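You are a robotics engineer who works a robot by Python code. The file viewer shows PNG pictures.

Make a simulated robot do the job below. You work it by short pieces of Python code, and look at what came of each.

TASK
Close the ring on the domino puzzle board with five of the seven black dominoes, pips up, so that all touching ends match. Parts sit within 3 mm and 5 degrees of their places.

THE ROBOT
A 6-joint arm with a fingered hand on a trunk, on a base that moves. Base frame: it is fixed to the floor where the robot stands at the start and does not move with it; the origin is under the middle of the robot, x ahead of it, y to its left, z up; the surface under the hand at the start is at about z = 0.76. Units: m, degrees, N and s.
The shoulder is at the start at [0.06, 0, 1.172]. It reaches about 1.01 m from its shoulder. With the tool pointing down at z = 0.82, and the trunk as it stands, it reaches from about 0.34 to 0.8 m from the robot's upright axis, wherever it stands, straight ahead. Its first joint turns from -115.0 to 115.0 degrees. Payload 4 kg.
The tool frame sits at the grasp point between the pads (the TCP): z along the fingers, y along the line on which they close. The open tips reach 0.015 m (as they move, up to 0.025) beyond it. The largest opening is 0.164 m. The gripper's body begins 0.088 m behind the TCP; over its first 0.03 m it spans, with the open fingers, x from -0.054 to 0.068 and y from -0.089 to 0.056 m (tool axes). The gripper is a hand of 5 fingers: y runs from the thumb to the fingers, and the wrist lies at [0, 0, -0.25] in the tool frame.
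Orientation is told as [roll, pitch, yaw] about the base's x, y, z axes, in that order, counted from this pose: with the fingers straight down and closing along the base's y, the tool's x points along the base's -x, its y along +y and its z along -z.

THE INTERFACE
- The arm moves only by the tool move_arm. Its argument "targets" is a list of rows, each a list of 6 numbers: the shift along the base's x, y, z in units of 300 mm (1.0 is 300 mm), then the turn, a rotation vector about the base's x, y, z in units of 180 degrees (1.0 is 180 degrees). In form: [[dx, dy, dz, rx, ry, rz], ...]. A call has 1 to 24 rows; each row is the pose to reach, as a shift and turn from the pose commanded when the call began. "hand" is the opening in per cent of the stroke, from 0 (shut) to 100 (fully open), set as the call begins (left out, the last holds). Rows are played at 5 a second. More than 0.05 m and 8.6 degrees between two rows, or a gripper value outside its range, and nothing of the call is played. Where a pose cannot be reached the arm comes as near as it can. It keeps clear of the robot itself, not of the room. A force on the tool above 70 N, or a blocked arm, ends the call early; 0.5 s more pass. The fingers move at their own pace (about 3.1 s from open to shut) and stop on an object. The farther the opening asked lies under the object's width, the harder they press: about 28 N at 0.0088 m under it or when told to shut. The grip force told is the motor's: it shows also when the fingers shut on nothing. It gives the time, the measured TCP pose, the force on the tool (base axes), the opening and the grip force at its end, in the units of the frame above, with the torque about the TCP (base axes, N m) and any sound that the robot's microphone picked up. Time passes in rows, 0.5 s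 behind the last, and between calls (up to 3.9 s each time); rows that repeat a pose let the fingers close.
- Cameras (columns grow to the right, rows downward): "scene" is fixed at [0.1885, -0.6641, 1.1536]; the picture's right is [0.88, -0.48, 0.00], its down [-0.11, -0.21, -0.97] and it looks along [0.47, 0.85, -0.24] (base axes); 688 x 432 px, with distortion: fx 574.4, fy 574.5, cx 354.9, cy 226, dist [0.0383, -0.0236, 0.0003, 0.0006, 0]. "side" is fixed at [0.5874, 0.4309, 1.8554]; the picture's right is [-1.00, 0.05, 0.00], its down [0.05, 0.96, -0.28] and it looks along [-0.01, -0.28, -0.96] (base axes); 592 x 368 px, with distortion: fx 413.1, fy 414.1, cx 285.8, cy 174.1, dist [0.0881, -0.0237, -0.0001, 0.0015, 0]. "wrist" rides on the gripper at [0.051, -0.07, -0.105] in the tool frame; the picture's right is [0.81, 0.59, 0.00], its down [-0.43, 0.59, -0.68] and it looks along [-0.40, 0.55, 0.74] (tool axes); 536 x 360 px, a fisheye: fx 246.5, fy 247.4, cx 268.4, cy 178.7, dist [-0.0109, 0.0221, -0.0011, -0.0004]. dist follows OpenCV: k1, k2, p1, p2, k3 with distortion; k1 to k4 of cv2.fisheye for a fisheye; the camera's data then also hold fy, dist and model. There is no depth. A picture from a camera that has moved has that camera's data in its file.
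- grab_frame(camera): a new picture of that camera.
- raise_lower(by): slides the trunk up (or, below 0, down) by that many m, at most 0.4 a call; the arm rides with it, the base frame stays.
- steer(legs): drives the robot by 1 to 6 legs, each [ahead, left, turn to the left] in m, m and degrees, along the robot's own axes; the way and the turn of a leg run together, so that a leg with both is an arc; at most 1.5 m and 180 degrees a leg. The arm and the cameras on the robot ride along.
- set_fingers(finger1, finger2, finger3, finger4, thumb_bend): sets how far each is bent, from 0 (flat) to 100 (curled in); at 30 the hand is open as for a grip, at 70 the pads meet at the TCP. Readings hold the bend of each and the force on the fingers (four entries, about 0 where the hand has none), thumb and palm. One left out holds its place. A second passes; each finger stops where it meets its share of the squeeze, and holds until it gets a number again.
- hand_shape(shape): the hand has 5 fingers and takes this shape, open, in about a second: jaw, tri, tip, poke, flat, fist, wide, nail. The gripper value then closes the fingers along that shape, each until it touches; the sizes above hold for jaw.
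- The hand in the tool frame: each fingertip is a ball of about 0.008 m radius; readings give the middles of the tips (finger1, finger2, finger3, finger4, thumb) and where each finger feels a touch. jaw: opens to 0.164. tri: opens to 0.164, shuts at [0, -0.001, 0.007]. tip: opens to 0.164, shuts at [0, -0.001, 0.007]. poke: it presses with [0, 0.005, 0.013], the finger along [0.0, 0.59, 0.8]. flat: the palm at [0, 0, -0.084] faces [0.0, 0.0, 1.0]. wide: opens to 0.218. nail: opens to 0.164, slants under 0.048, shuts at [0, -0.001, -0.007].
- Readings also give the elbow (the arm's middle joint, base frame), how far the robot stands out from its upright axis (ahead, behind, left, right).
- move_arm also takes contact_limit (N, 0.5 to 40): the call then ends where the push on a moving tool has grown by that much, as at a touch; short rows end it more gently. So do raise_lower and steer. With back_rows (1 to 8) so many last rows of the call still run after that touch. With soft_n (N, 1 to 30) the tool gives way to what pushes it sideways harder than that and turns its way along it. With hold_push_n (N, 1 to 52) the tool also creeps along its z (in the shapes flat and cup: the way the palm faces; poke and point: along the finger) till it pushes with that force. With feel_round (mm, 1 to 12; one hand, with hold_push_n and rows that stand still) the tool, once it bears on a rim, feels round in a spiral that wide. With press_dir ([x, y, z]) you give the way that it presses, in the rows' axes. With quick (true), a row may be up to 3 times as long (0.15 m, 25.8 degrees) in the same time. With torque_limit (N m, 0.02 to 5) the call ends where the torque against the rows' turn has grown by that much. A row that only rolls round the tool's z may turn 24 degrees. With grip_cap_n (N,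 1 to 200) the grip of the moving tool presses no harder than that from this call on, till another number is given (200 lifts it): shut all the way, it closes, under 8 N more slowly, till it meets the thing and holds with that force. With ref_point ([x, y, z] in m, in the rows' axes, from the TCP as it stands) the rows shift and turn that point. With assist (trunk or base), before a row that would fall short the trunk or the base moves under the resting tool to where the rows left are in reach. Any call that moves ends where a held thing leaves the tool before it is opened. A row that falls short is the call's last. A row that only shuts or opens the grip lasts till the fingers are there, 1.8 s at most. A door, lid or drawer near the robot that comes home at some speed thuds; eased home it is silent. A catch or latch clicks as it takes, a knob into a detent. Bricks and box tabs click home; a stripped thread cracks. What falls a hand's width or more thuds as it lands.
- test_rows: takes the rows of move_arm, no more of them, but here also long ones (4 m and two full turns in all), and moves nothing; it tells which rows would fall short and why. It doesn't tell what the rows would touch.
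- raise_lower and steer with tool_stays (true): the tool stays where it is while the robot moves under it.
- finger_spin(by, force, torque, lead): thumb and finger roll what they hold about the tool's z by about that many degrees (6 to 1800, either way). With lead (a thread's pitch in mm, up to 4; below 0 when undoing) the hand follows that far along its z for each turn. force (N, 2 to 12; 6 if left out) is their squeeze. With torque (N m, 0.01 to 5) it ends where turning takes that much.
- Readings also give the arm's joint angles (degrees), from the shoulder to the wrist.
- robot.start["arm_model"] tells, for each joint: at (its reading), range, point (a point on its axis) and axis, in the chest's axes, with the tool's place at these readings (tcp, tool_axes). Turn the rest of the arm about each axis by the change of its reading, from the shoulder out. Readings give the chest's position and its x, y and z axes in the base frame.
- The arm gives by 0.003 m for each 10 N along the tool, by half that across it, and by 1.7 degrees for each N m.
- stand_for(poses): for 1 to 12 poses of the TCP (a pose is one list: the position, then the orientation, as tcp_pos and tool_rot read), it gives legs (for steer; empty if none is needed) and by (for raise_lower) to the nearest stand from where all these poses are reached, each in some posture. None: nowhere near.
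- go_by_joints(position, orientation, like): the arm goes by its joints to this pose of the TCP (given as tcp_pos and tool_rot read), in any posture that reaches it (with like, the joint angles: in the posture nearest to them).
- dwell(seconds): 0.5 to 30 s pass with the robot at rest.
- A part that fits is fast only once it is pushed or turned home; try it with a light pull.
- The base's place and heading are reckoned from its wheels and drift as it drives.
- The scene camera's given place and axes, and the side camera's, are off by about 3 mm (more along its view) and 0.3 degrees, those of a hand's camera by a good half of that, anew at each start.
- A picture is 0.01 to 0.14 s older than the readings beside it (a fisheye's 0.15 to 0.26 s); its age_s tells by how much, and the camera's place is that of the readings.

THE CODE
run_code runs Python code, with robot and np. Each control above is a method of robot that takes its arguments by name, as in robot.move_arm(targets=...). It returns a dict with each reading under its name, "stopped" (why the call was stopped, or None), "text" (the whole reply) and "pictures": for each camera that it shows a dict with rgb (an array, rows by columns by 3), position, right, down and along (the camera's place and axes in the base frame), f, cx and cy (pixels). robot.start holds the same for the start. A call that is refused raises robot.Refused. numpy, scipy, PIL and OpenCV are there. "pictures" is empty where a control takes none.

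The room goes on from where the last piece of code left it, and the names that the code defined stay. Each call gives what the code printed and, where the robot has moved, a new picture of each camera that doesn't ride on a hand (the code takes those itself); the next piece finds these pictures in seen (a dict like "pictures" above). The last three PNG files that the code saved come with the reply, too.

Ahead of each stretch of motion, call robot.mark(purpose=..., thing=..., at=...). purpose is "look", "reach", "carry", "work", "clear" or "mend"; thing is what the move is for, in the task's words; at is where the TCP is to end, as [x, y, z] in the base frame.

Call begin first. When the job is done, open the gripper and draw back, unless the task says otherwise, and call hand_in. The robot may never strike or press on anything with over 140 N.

Request:
begin()

```text
The code runs in /workdir/runs/start0.
t: 0.0
tcp_pos: [0.449, 0.1862, 1.051]
tool_rot: [-0.1, 0.2, -0.1]
ft_force: [-0.5, 0.0, -0.7]
wrist_torque: [0.0, -0.01, -0.01]
gripper_width: 0.1638
gripper_force: 0.0
shape: jaw
bend: [30.0, 30.0, 30.0, 30.0, 30.0]
finger forces: [0.1, 0.1, 0.0, 0.0, 0.1, 0.1]
fingertips: [[0.0844, -0.0278, 0.0069], [0.0526, 0.0729, 0.0074], [-0.0525, 0.0731, 0.0079], [-0.0852, -0.0277, 0.0063], [0.0005, -0.0895, 0.0061]]
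joint angles: [-25.4, 7.6, 0.0, 119.8, 0.0, 52.6, -64.6]
elbow: [0.1342, 0.0366, 1.5166]
trunk travel left (down, up): [-0.7, 0.29]
robot x, y, heading: [-0.0023, 0.0015, 0.1]
stands out: [0.546, 0.308, 0.308, 0.308]
chest position: [0.0011, 0.0031, 1.1716]
chest axes: [[1.0, 0.0, -0.0009], [0.0, 1.0, -0.0014], [0.0009, 0.0014, 1.0]]
at 0 s; pictures: scene, side
```

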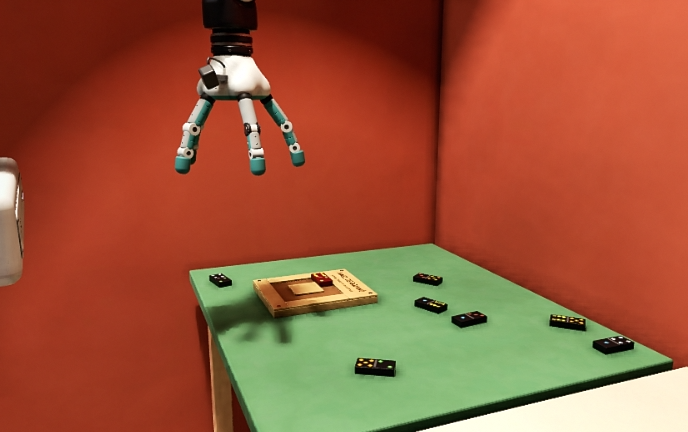

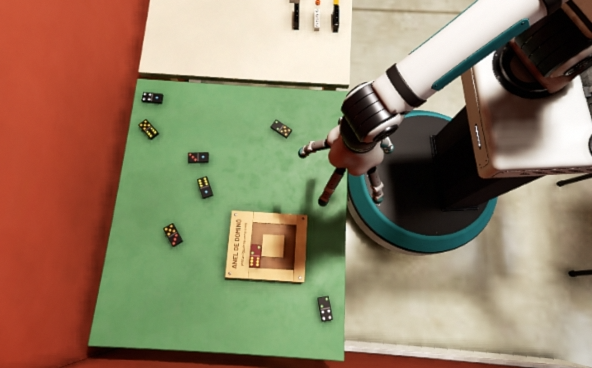

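```python
import cv2, json
from PIL import Image
S=robot.start
print(S.keys())
for k,v in S['pictures'].items():
    print(k,{a:(b if a!='rgb' else b.shape) for a,b in v.items()})
print(S['arm_model'])
w=robot.grab_frame(camera='wrist')
print(w.keys())
for k,v in w['pictures'].items():
    print(k,{a:(b if a!='rgb' else b.shape) for a,b in v.items()})
def save(name,img,s=1):
    im=Image.fromarray(np.asarray(img).astype(np.uint8))
    if s!=1: im=im.resize((int(im.width*s),int(im.height*s)),Image.BICUBIC)
    im.save(name)
save('w0.png',w['pictures']['wrist']['rgb'],2)
save('side0.png',S['pictures']['side']['rgb'][70:368,80:360],4)
save('scene0.png',S['pictures']['scene']['rgb'][230:400,180:660],3)
```

```text
dict_keys(['stopped', 'text', 't', 'tcp_pos', 'tool_rot', 'ft_force', 'wrist_torque', 'gripper_width', 'gripper_force', 'shape', 'bend', 'finger forces', 'fingertips', 'joint angles', 'elbow', 'trunk travel left (down, up)', 'robot x, y, heading', 'stands out', 'chest position', 'chest axes', 'pictures', 'arm_model'])
scene {'position': array([ 0.1885, -0.6641,  1.1536]), 'right': array([ 0.8765, -0.4814,  0.    ]), 'down': array([-0.1133, -0.2063, -0.9719]), 'along': array([ 0.4679,  0.8519, -0.2354]), 'f': 574.4, 'cx': 354.9, 'cy': 226.0, 'fy': 574.5, 'dist': array([ 0.0383, -0.0236,  0.0003,  0.0006,  0.    ]), 'model': 'radial', 'age_s': 0.046, 'rgb': (432, 688, 3)}
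wrist {'position': array([0.3976, 0.1156, 1.1555]), 'right': array([-0.8085,  0.5885,  0.0015]), 'down': array([0.4345, 0.595 , 0.6762]), 'along': array([ 0.3971,  0.5473, -0.7368]), 'f': 246.5, 'cx': 268.4, 'cy': 178.7, 'fy': 247.4, 'dist': array([-0.0109,  0.0221, -0.0011, -0.0004]), 'model': 'fisheye', 'age_s': 0.186, 'rgb': (360, 536, 3)}
side {'position': array([0.5874, 0.4309, 1.8554]), 'right': array([-0.9986,  0.0533,  0.    ]), 'down': array([ 0.0512,  0.9599, -0.2757]), 'along': array([-0.0147, -0.2753, -0.9612]), 'f': 413.1, 'cx': 285.8, 'cy': 174.1, 'fy': 414.1, 'dist': array([ 0.0881, -0.0237, -0.0001,  0.0015,  0.    ]), 'model': 'radial', 'age_s': 0.042, 'rgb': (368, 592, 3)}
{'at': [-25.43, 7.6, 0.0, 119.76, 0.02, 52.63, -64.59], 'range': [[-112.0, 112.0], [-18.0, 155.0], [0.0, 0.0], [2.0, 147.0], [-164.0, 164.0], [-81.0, 81.0], [-172.0, 172.0]], 'point': [[0.0591, -0.0015, -0.0996], [0.059, -0.0017, 0.0004], [0.0715, 0.0042, 0.1053], [0.1357, 0.0345, 0.345], [0.25, 0.0888, 0.2976], [0.4474, 0.1828, 0.1311], [0.4475, 0.183, 0.0611]], 'axis': [[0.0009, 0.0014, -1.0], [-0.4293, 0.9031, 0.0009], [0.0, 0.0, 0.0], [-0.4293, 0.9031, 0.0009], [0.7183, 0.3421, -0.6058], [-0.4291, 0.9033, 0.0012], [0.0008, 0.0018, -1.0]], 'slides': [False, False, False, False, False, False, False], 'tcp': [0.4476, 0.1833, -0.1189], 'tool_axes': [[-1.0, 0.0, -0.0008], [0.0, 1.0, 0.0018], [0.0008, 0.0018, -1.0]]}
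dict_keys(['stopped', 'text', 'taken', 'pictures'])
wrist {'position': array([0.3976, 0.1156, 1.1555]), 'right': array([-0.8085,  0.5885,  0.0015]), 'down': array([0.4345, 0.595 , 0.6762]), 'along': array([ 0.3971,  0.5473, -0.7368]), 'f': 246.5, 'cx': 268.4, 'cy': 178.7, 'fy': 247.4, 'dist': array([-0.0109,  0.0221, -0.0011, -0.0004]), 'model': 'fisheye', 'age_s': 0.186, 'rgb': (360, 536, 3)}
at 0 s; pictures: w0.png, side0.png, scene0.png
```

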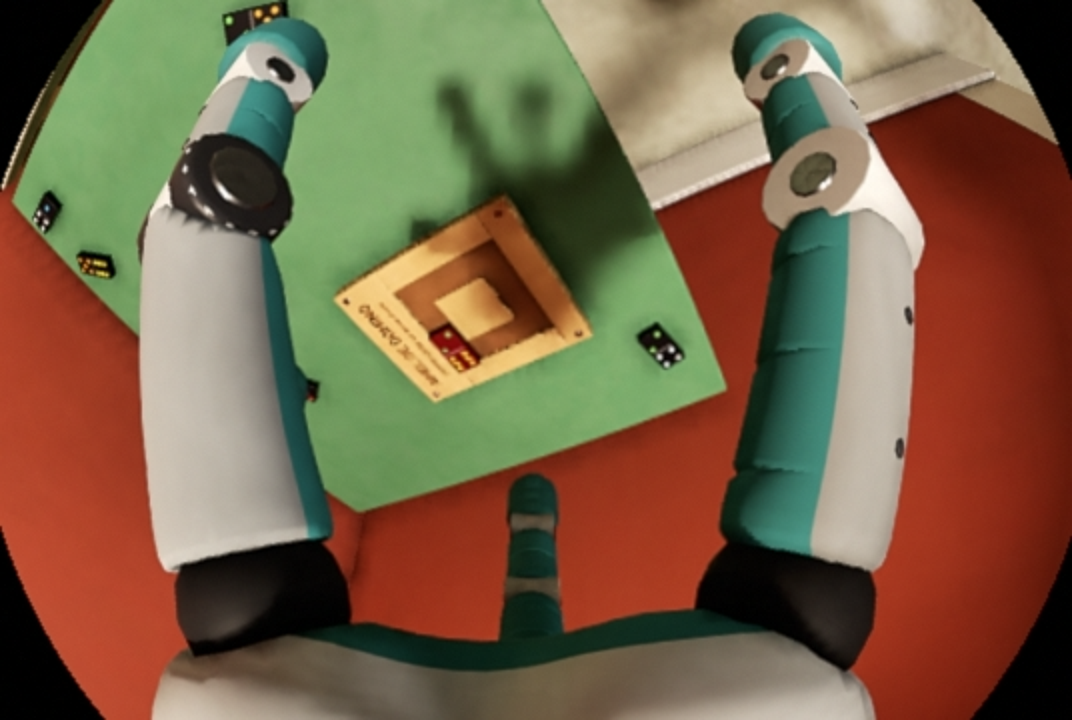

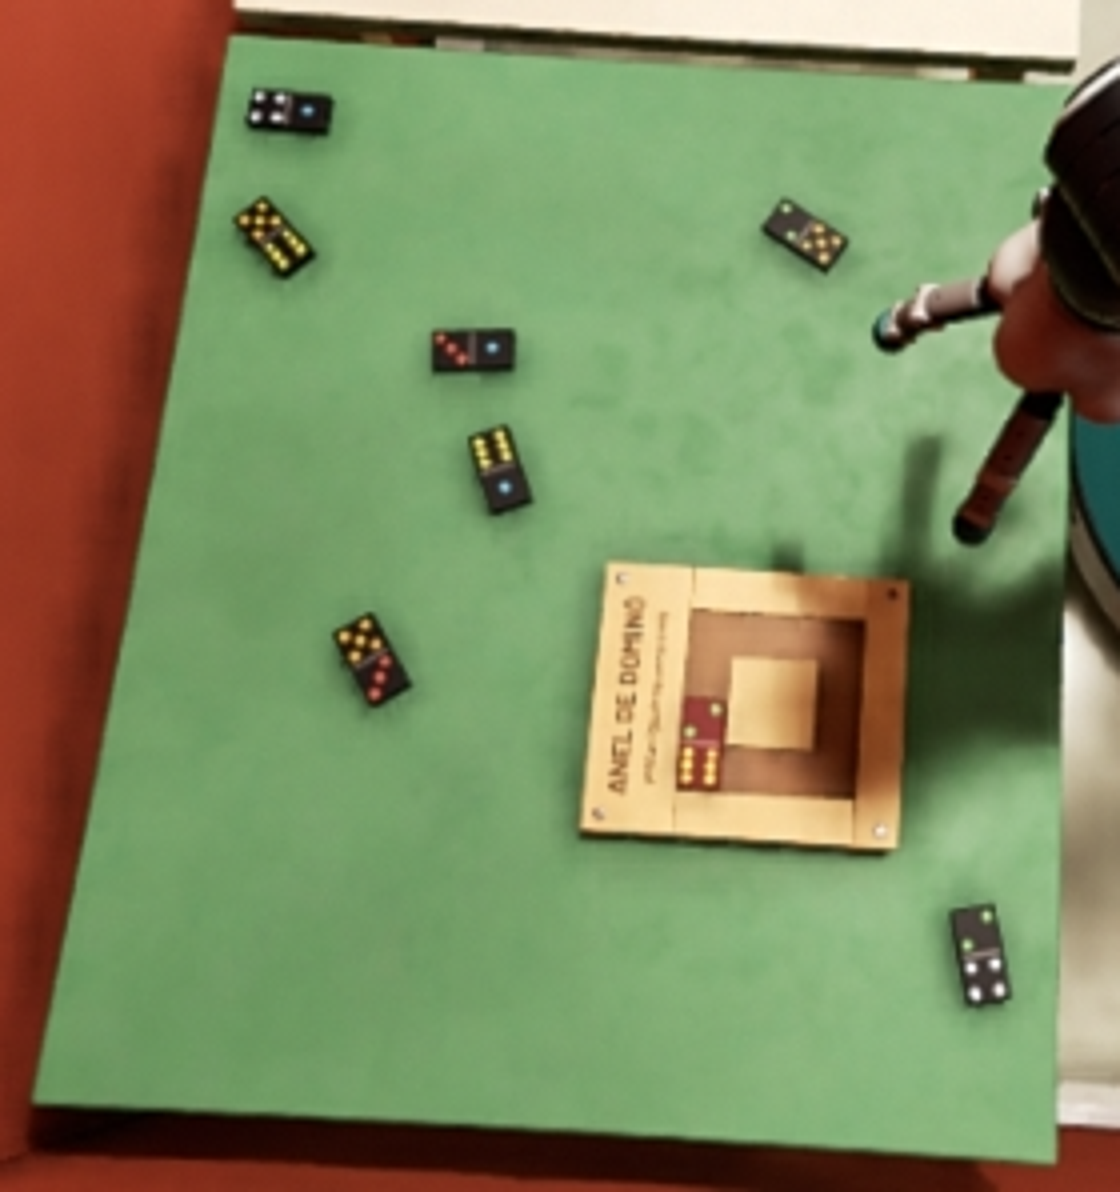

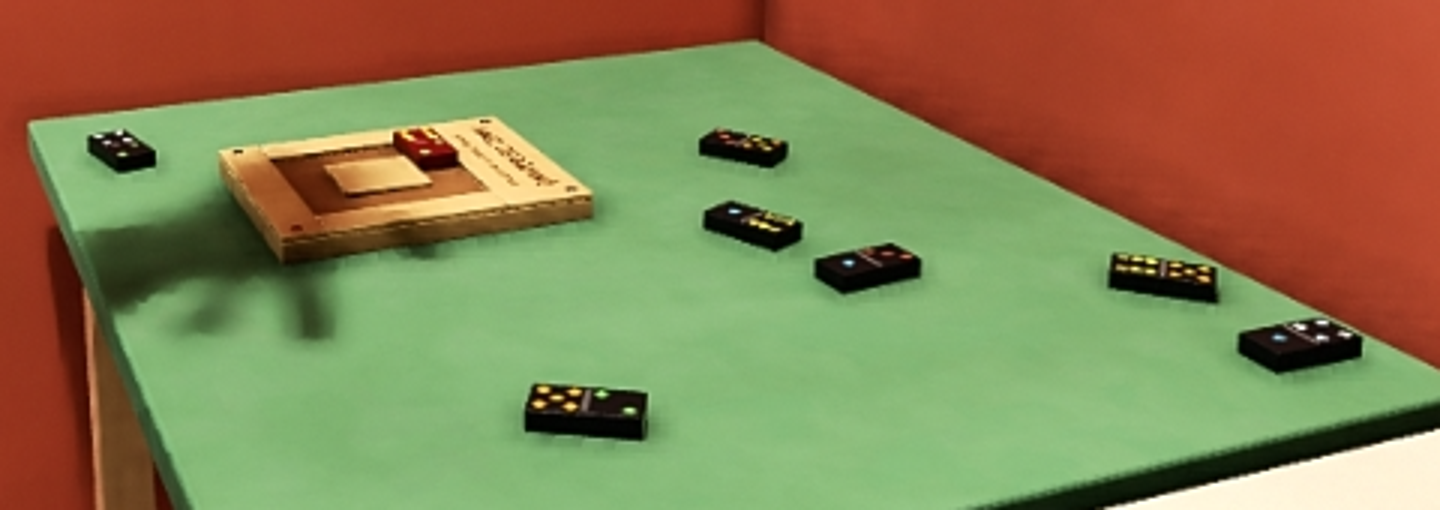

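```python
from scipy.spatial.transform import Rotation as Rot
from scipy.optimize import least_squares
def grab(cam,n=1):
    ps=[robot.grab_frame(camera=cam)['pictures'][cam] for _ in range(n)]
    p=dict(ps[-1]); p['rgb']=np.mean([q['rgb'].astype(float) for q in ps],0)
    return p
def Kof(p): return np.array([[p['f'],0,p['cx']],[0,p['fy'],p['cy']],[0,0,1.]])
def Rof(p): return np.array([p['right'],p['down'],p['along']],float)
def proj(p,X):
    X=np.atleast_2d(np.asarray(X,float)); c=(X-p['position'])@Rof(p).T
    d=p['dist']
    if p['model']=='fisheye':
        r=np.hypot(c[:,0],c[:,1]); th=np.arctan2(r,c[:,2])
        td=th*(1+d[0]*th**2+d[1]*th**4+d[2]*th**6+d[3]*th**8)
        x=c[:,0]/np.maximum(r,1e-12)*td; y=c[:,1]/np.maximum(r,1e-12)*td
    else:
        a=c[:,0]/c[:,2]; b=c[:,1]/c[:,2]; r2=a*a+b*b
        k=1+d[0]*r2+d[1]*r2**2+d[4]*r2**3
        x=a*k+2*d[2]*a*b+d[3]*(r2+2*a*a); y=b*k+d[2]*(r2+2*b*b)+2*d[3]*a*b
    return np.stack([p['f']*x+p['cx'],p['fy']*y+p['cy']],1)
def ray(p,uv):
    uv=np.atleast_2d(np.asarray(uv,float))
    if p['model']=='fisheye':
        x=(uv[:,0]-p['cx'])/p['f']; y=(uv[:,1]-p['cy'])/p['fy']; td=np.hypot(x,y); th=td.copy(); d=p['dist']
        for _ in range(20): th=td/(1+d[0]*th**2+d[1]*th**4+d[2]*th**6+d[3]*th**8)
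        c=np.stack([x/td*np.sin(th),y/td*np.sin(th),np.cos(th)],1)
    else:
        n=cv2.undistortPoints(uv.reshape(-1,1,2),Kof(p),np.array(p['dist'])).reshape(-1,2)
        c=np.c_[n,np.ones(len(n))]; c/=np.linalg.norm(c,axis=1)[:,None]
    return c@Rof(p)
def onz(p,uv,z):
    r=ray(p,uv); t=(z-p['position'][2])/r[:,2]
    return p['position']+r*t[:,None]
def tri(obs):
    A=np.zeros((3,3));b=np.zeros(3)
    for p,uv in obs:
        r=ray(p,uv)[0]; M=np.eye(3)-np.outer(r,r); A+=M; b+=M@p['position']
    X=np.linalg.solve(A,b)
    return X,[np.round(proj(p,X)[0]-uv,2) for p,uv in obs]
def ortho(p,c,half,z,res=0.0002,yaw=0):
    # picture up = +x, picture left = +y (turned by yaw)
    n=int(round(2*half/res)); g=(np.arange(n)-(n-1)/2)*res
    V,U=np.meshgrid(g,g,indexing='ij'); a=np.radians(yaw)
    X=c[0]+(-V)*np.cos(a)-(-U)*np.sin(a); Y=c[1]+(-V)*np.sin(a)+(-U)*np.cos(a)
    uv=proj(p,np.stack([X.ravel(),Y.ravel(),np.full(X.size,z)],1)).astype(np.float32)
    return np.clip(cv2.remap(p['rgb'].astype(np.float32),uv[:,0].reshape(n,n),uv[:,1].reshape(n,n),cv2.INTER_CUBIC),0,255)
def crop(p,u0,v0,u1,v1,s):
    im=np.clip(cv2.resize(p['rgb'][v0:v1,u0:u1].astype(np.float32),None,fx=s,fy=s,interpolation=cv2.INTER_CUBIC),0,255)
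    return im
sd=grab('side',8); sc=grab('scene',8); w0=grab('wrist',8)
print(np.abs(sd['rgb']-S['pictures']['side']['rgb']).mean())
save('a.png',crop(sd,215,200,315,290,10))
save('b.png',crop(sc,245,260,385,325,9))
save('c.png',crop(w0,160,90,350,210,6))
```

```text
0.6523464276096749
at 0 s; pictures: a.png, b.png, c.png
```

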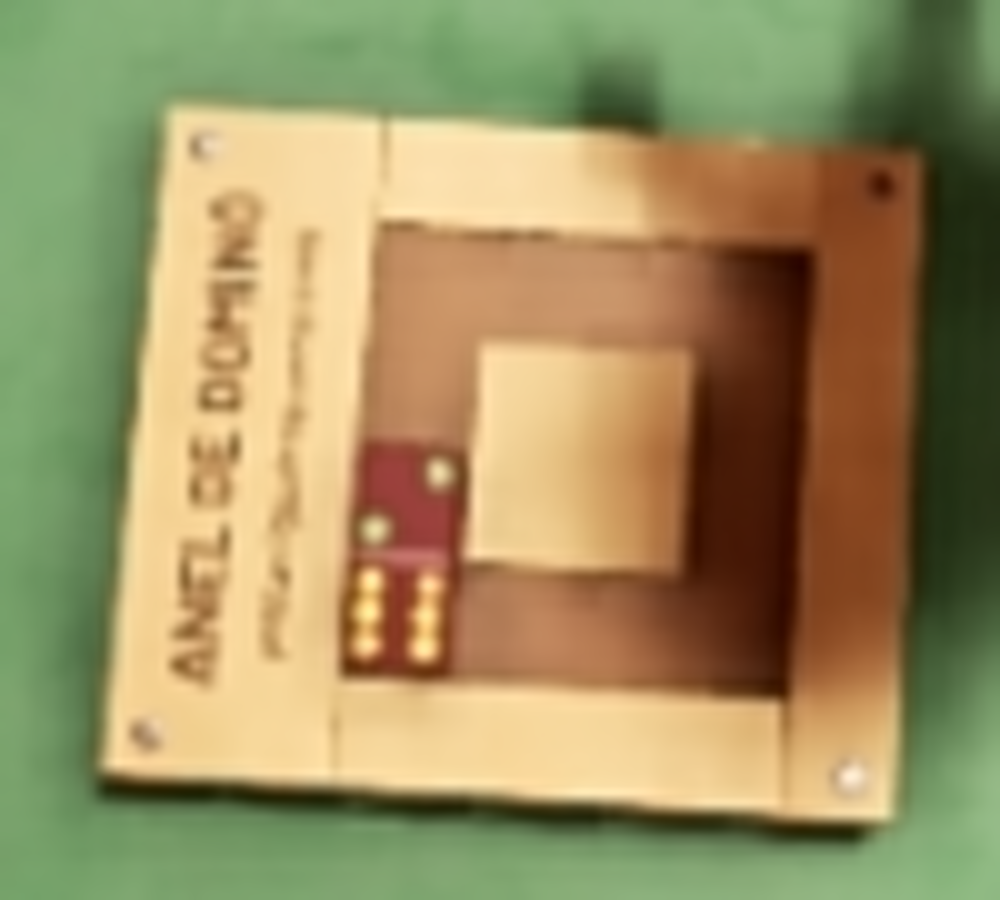

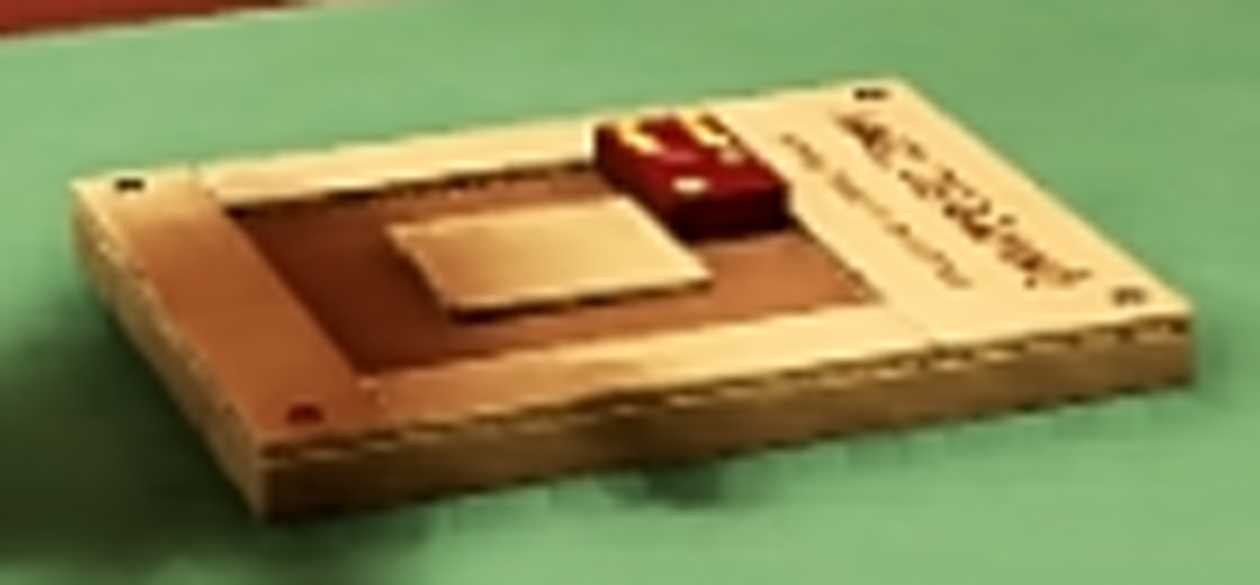

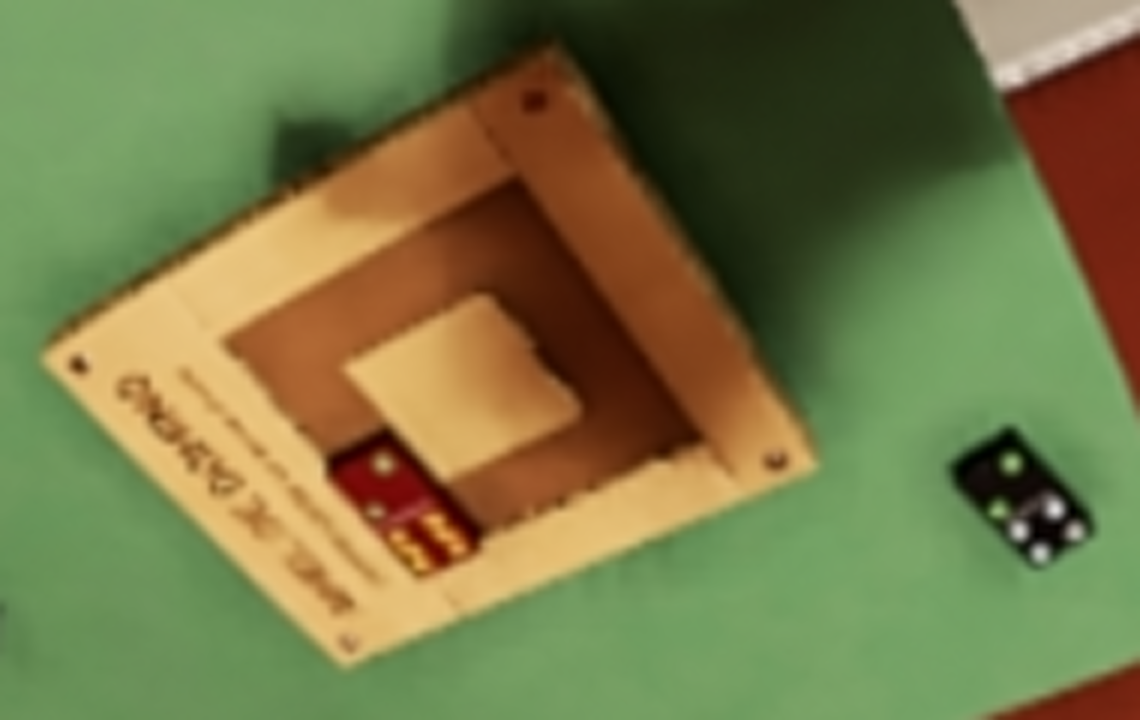

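```python
def cv(U,V,u0,v0,s): return np.array([u0+(U+.5)/s-.5,v0+(V+.5)/s-.5])
A=lambda U,V:cv(U,V,215,200,10); B=lambda U,V:cv(U,V,245,260,9); C=lambda U,V:cv(U,V,160,90,6)
pts={
'screw_far_right':(A(205,146),B(1128,294),C(78,365)),
'screw_far_left':(A(146,735),B(871,94),C(348,644)),
'screw_near_right':(A(880,185),B(303,413),C(535,100)),
'screw_near_left':(A(850,776),B(129,185),C(776,461)),
'corner_far_right':(A(168,104),B(1194,308),C(42,355)),
'corner_far_left':(A(100,772),B(895,76),C(345,668)),
'corner_near_right':(A(925,152),B(262,450),C(555,45)),
'corner_near_left':(A(893,822),B(70,183),C(820,466)),
'isl_far_right':(A(481,343),B(714,274),C(343,368)),
'isl_far_left':(A(464,560),B(628,198),C(449,480)),
'isl_near_right':(A(696,352),B(455,309),C(485,292)),
'isl_near_left':(A(684,573),B(388,228),C(583,410)),
'out_far_right':(A(381,224),B(886,300),C(222,345)),
'out_near_right':(A(815,250),B(360,375),C(520,175)),
'out_near_left':(A(788,697),B(222,205),C(703,441)),
'red2a':(A(439,472),B(689,185),C(384,462)),
'red2b':(A(374,528),B(732,156),C(375,512)),
}
for k,(a,b,c) in pts.items():
    X,r=tri([(sd,a),(sc,b),(w0,c)]); print(k,np.round(X,4),r, np.round(tri([(sd,a),(sc,b)])[0],4))
o=ortho(sd,[0.70,0.15],0.36,0.772,res=0.0006)
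save('a.png',o)
```

```text
screw_far_right [0.7103 0.224  0.7757] [array([ 0.12, -0.04]), array([ 0.74, -0.31]), array([ 0.61, -0.16])] [0.7099 0.2245 0.7752]
screw_far_left [0.7276 0.3742 0.7751] [array([0.19, 0.3 ]), array([ 0.76, -0.59]), array([ 0.31, -0.6 ])] [0.7271 0.374  0.7741]
screw_near_right [0.5323 0.2444 0.7751] [array([0.35, 0.14]), array([0.31, 0.04]), array([-0.25,  0.13])] [0.5325 0.2443 0.7753]
screw_near_left [0.5497 0.3942 0.7752] [array([0.43, 0.41]), array([ 0.37, -0.29]), array([-0.38, -0.37])] [0.5498 0.3935 0.7749]
corner_far_right [0.7195 0.2128 0.7744] [array([0.32, 0.24]), array([ 0.63, -0.23]), array([ 0.06, -0.12])] [0.7194 0.2127 0.7743]
corner_far_left [0.7387 0.383  0.7753] [array([0.42, 0.46]), array([ 0.78, -0.54]), array([ 0.04, -0.52])] [0.7384 0.3825 0.7745]
corner_near_right [0.5194 0.2355 0.7724] [array([0.46, 0.02]), array([-0.14,  0.36]), array([-0.73,  0.67])] [0.5202 0.2356 0.7729]
corner_near_left [0.5396 0.4057 0.7739] [array([0.41, 0.39]), array([ 0.24, -0.26]), array([-0.48, -0.32])] [0.5398 0.4051 0.7735]
isl_far_right [0.6398 0.2802 0.7747] [array([0.01, 0.21]), array([ 0.32, -0.35]), array([ 0.13, -0.44])] [0.6395 0.2799 0.7743]
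isl_far_left [0.6452 0.3362 0.7737] [array([0.44, 0.58]), array([ 0.17, -0.28]), array([-0.72, -0.37])] [0.6454 0.3351 0.7736]
isl_near_right [0.5835 0.2858 0.7752] [array([0.19, 0.25]), array([ 0.85, -0.44]), array([ 0.4 , -0.55])] [0.5829 0.2855 0.7747]
isl_near_left [0.5896 0.3412 0.7739] [array([0.15, 0.09]), array([0.1 , 0.04]), array([-0.13,  0.08])] [0.5897 0.3412 0.7741]
out_far_right [0.6648 0.2483 0.7751] [array([0.05, 0.39]), array([ 0.44, -0.57]), array([ 0.04, -0.72])] [0.6643 0.2475 0.7745]
out_near_right [0.5508 0.2607 0.7745] [array([0.21, 0.23]), array([ 0.25, -0.13]), array([-0.2 , -0.17])] [0.5508 0.2603 0.7745]
out_near_left [0.5644 0.3739 0.7742] [array([0.31, 0.31]), array([ 0.56, -0.3 ]), array([-0.02, -0.39])] [0.5642 0.3735 0.7739]
red2a [0.6507 0.3136 0.7826] [array([0.29, 0.2 ]), array([ 0.65, -0.23]), array([ 0.17, -0.21])] [0.6505 0.3135 0.7824]
red2b [0.6678 0.3271 0.7829] [array([0.27, 0.35]), array([ 0.63, -0.44]), array([ 0.07, -0.48])] [0.6674 0.3267 0.7824]
at 0 s; pictures: a.png
```

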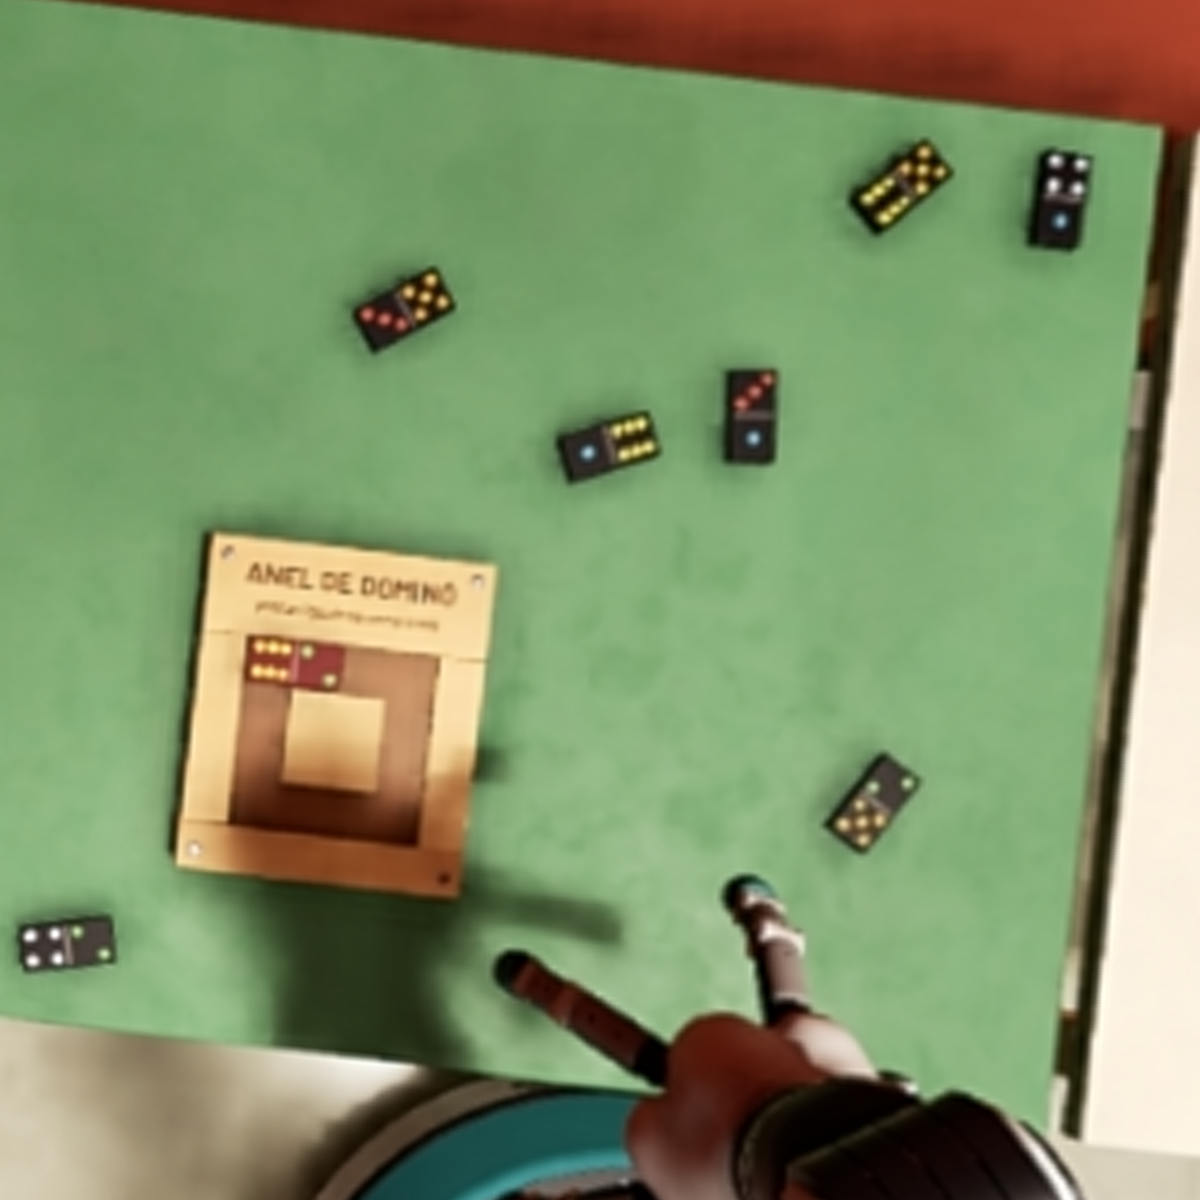

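```python
save('a.png',crop(sd,300,0,592,368,3.5))
save('b.png',crop(sc,150,200,688,432,2.5))
save('c.png',crop(sd,60,0,380,130,4.5))
```

```text
at 0 s; pictures: a.png, b.png, c.png
```

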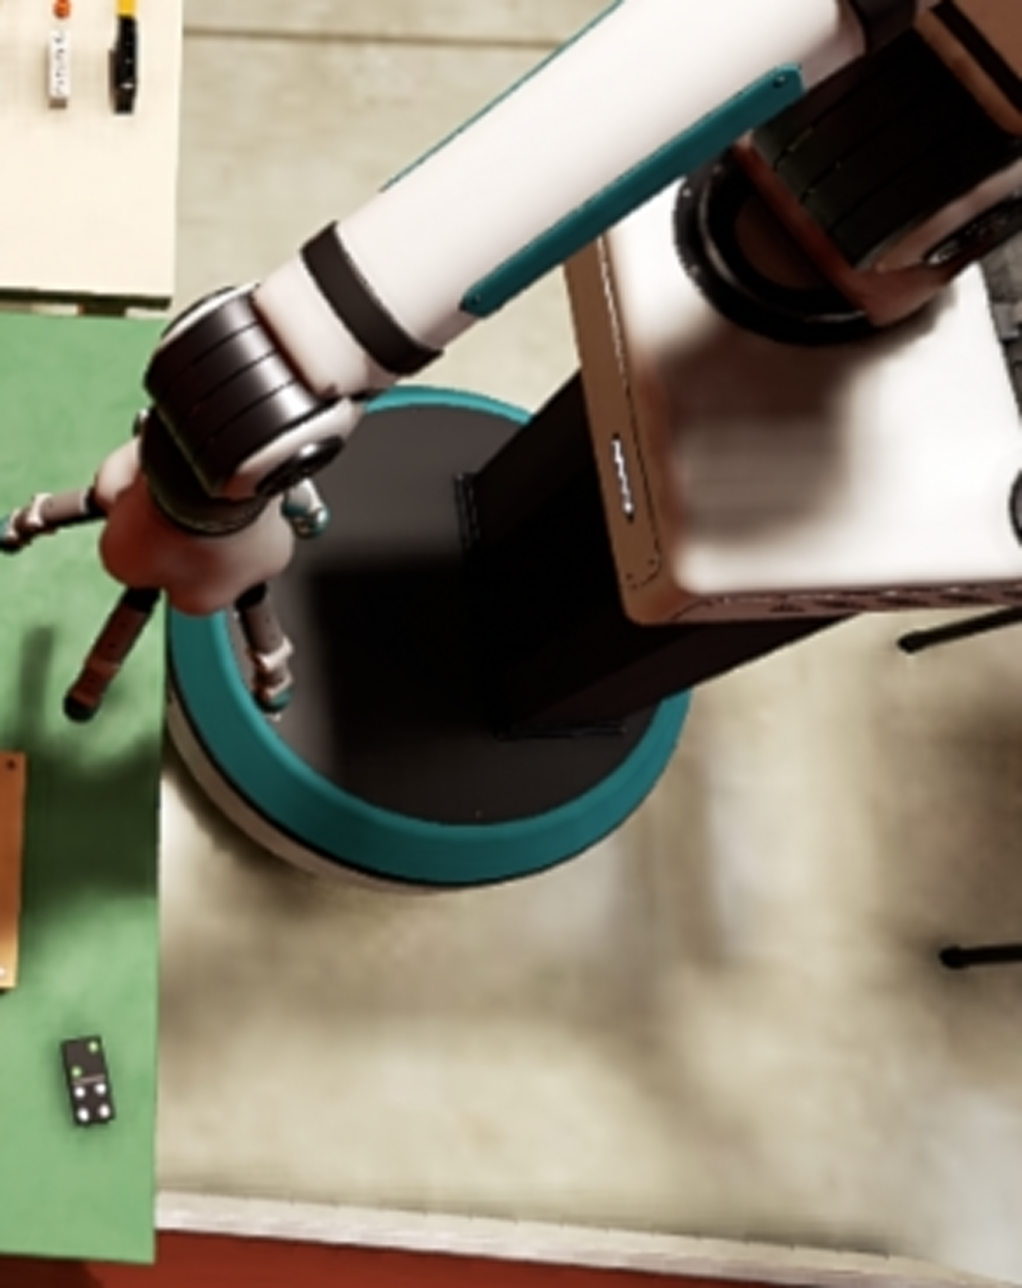

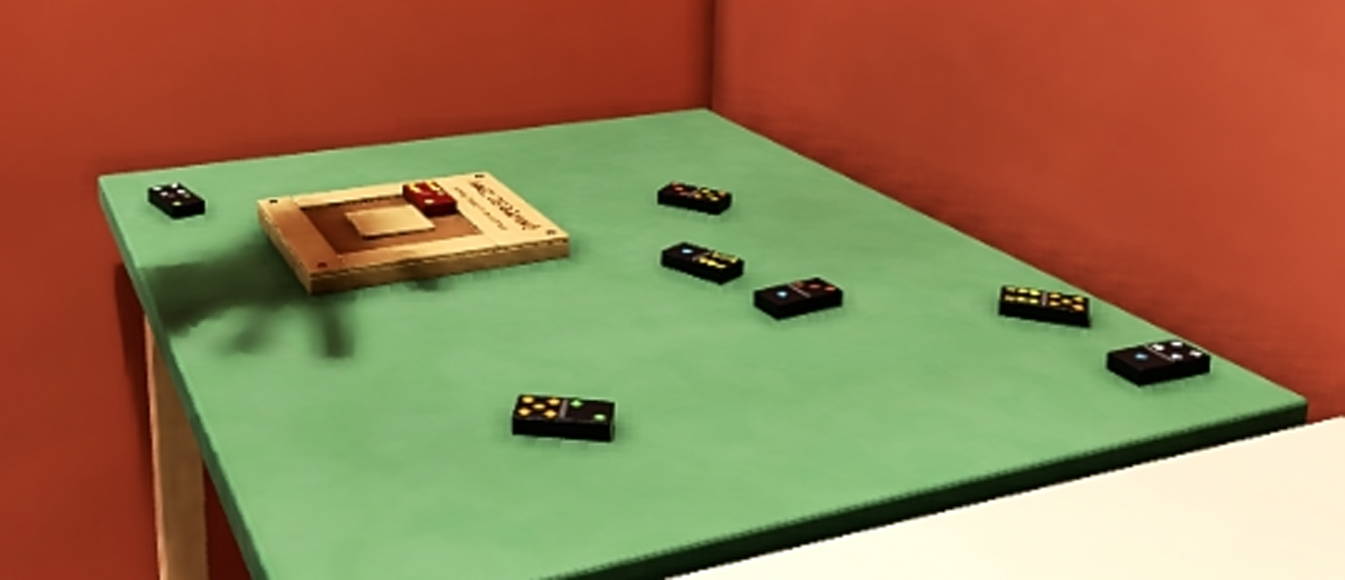

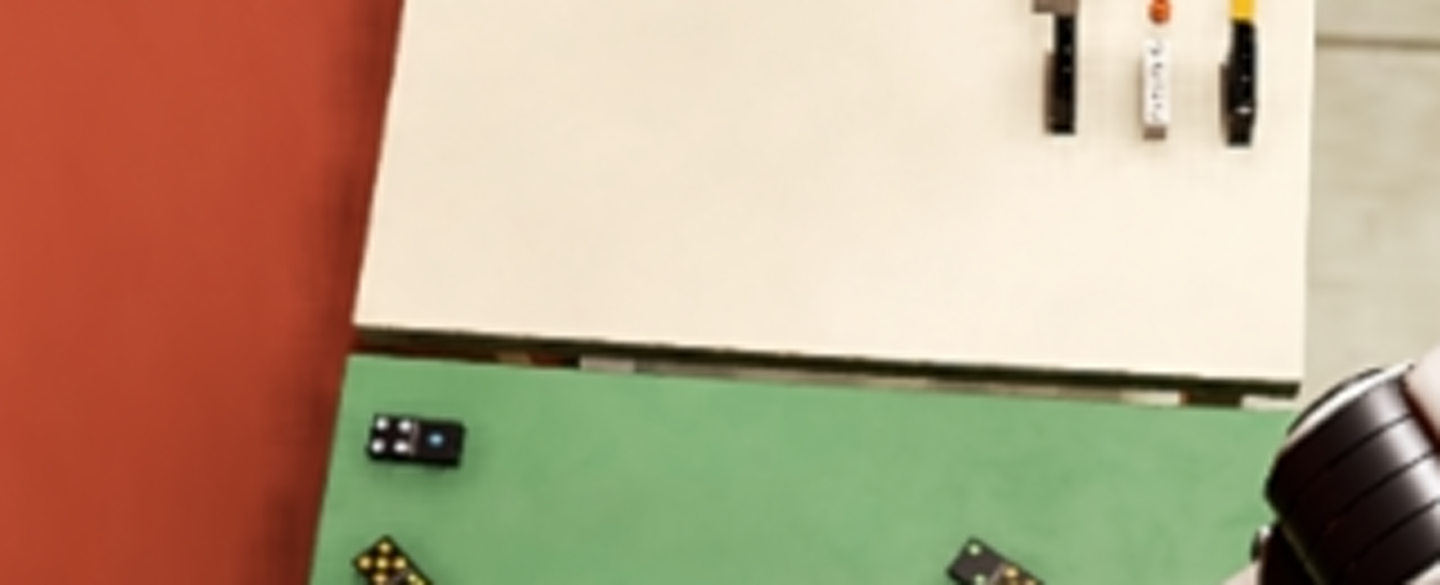

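```python
A=lambda U,V:cv(U,V,300,0,3.5); B=lambda U,V:cv(U,V,150,200,2.5); C=lambda U,V:cv(U,V,60,0,4.5); D=lambda U,V:cv(U,V,80,70,4)
nl=tri([(sd,A(153,1262)),(sc,B(99,177))]); print('near left',nl)
fl=tri([(sd,D(33,1102)),(sc,B(706,108))]); print('far left',fl)
fr=tri([(sd,C(349,353)),(sc,B(1306,402))]); print('far right',fr)
zt=0.758
print('edge',onz(sd,[A(165,700),A(160,900),A(100,316)],zt))
# wall: baseboard seen through the gap
print('baseboard far wall',onz(sd,[C(580,364),C(635,366)],0.0),onz(sd,[C(580,364)],0.08))
print('left wall base',onz(sd,[A(160,1193),A(160,1230),A(900,1260)],0.0),onz(sd,[A(160,1230)],0.08))
# room corner line in the scene picture
for z in (0.8,): 
    r=ray(sc,[B(714,60),[437,100]]); print(r, r[:,1]/r[:,0])
# leg near left in scene
r=ray(sc,[B(160,560),B(208,560)]); 
for y in (0.52,0.56,0.58): print(y,[np.round(sc['position']+q*(y-sc['position'][1])/q[1],3) for q in r])
print('white leg',[np.round(onz(sd,[C(1182,398),C(1243,402)],z),3) for z in (0.6,0.4)])
print('white corner',onz(sd,[C(1300,383),C(353,325)],zt))
# column and chest
print('column foot',[np.round(onz(sd,[A(500,738),A(455,475),A(625,728)],z),3) for z in (0.3,0.35,0.4)])
print('chest',[np.round(onz(sd,[A(630,622),A(680,585),A(565,265)],z),3) for z in (0.85,0.9,1.0,1.07)])
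print('chest scene',[np.round(sc['position']+q*(y-sc['position'][1])/q[1],3) for q in ray(sc,[[22,165],[22,283]]) for y in (-0.12,0.12)])
save('a.png',crop(sc,540,305,650,365,12))
save('b.png',crop(sd,130,82,180,147,14))
save('c.png',crop(sc,340,345,410,385,14))
```

```text
near left (array([0.45592253, 0.58962904, 0.75400552]), [array([0.38, 0.15]), array([0.43, 0.02])])
far left (array([1.07127663, 0.51904242, 0.75397623]), [array([0.27, 0.2 ]), array([ 0.29, -0.09])])
far right (array([ 0.98740388, -0.1960516 ,  0.75590507]), [array([0.58, 0.58]), array([ 1.46, -0.64])])
edge [[ 0.40952915  0.1970967   0.758     ]
 [ 0.42795184  0.34766853  0.758     ]
 [ 0.43344988 -0.13151654  0.758     ]]
baseboard far wall [[ 1.01492987 -0.60660199  0.        ]
 [ 0.95485948 -0.60146841  0.        ]] [[ 0.9964959  -0.56186761  0.08      ]]
left wall base [[ 3.51666967e-01  6.25441419e-01  0.00000000e+00]
 [ 3.55733645e-01  6.64706031e-01  0.00000000e+00]
 [-4.76411393e-01  7.22840751e-01  2.22044605e-16]] [[0.36572249 0.65462493 0.08      ]]
[[ 0.58521963  0.77783636 -0.22927431]
 [ 0.59757872  0.80154736 -0.02202386]] [1.3291358  1.34132514]
0.52 [array([0.471, 0.52 , 0.406]), array([0.516, 0.52 , 0.392])]
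0.56 [array([0.481, 0.56 , 0.38 ]), array([0.527, 0.56 , 0.366])]
0.58 [array([0.486, 0.58 , 0.368]), array([0.532, 0.58 , 0.353])]
white leg [array([[ 0.431, -0.22 ,  0.6  ],
       [ 0.386, -0.215,  0.6  ]]), array([[ 0.406, -0.324,  0.4  ],
       [ 0.354, -0.317,  0.4  ]])]
white corner [[ 0.37307829 -0.14465967  0.758     ]
 [ 0.98654121 -0.21690747  0.758     ]]
column foot [array([[-0.019,  0.159,  0.3  ],
       [-0.016, -0.144,  0.3  ],
       [-0.151,  0.155,  0.3  ]]), array([[ 0.001,  0.168,  0.35 ],
       [ 0.004, -0.125,  0.35 ],
       [-0.127,  0.163,  0.35 ]]), array([[ 0.02 ,  0.177,  0.4  ],
       [ 0.023, -0.107,  0.4  ],
       [-0.103,  0.172,  0.4  ]])]
chest [array([[ 0.093,  0.177,  0.85 ],
       [ 0.054,  0.152,  0.85 ],
       [ 0.092, -0.104,  0.85 ]]), array([[ 0.117,  0.19 ,  0.9  ],
       [ 0.08 ,  0.166,  0.9  ],
       [ 0.117, -0.078,  0.9  ]]), array([[ 0.167,  0.215,  1.   ],
       [ 0.133,  0.193,  1.   ],
       [ 0.166, -0.025,  1.   ]]), array([[0.201, 0.233, 1.07 ],
       [0.17 , 0.213, 1.07 ],
       [0.201, 0.013, 1.07 ]])]
chest scene [array([ 0.177, -0.12 ,  1.091]), array([0.172, 0.12 , 1.063]), array([ 0.166, -0.12 ,  0.991]), array([0.156, 0.12 , 0.92 ])]
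at 0 s; pictures: a.png, b.png, c.png
```

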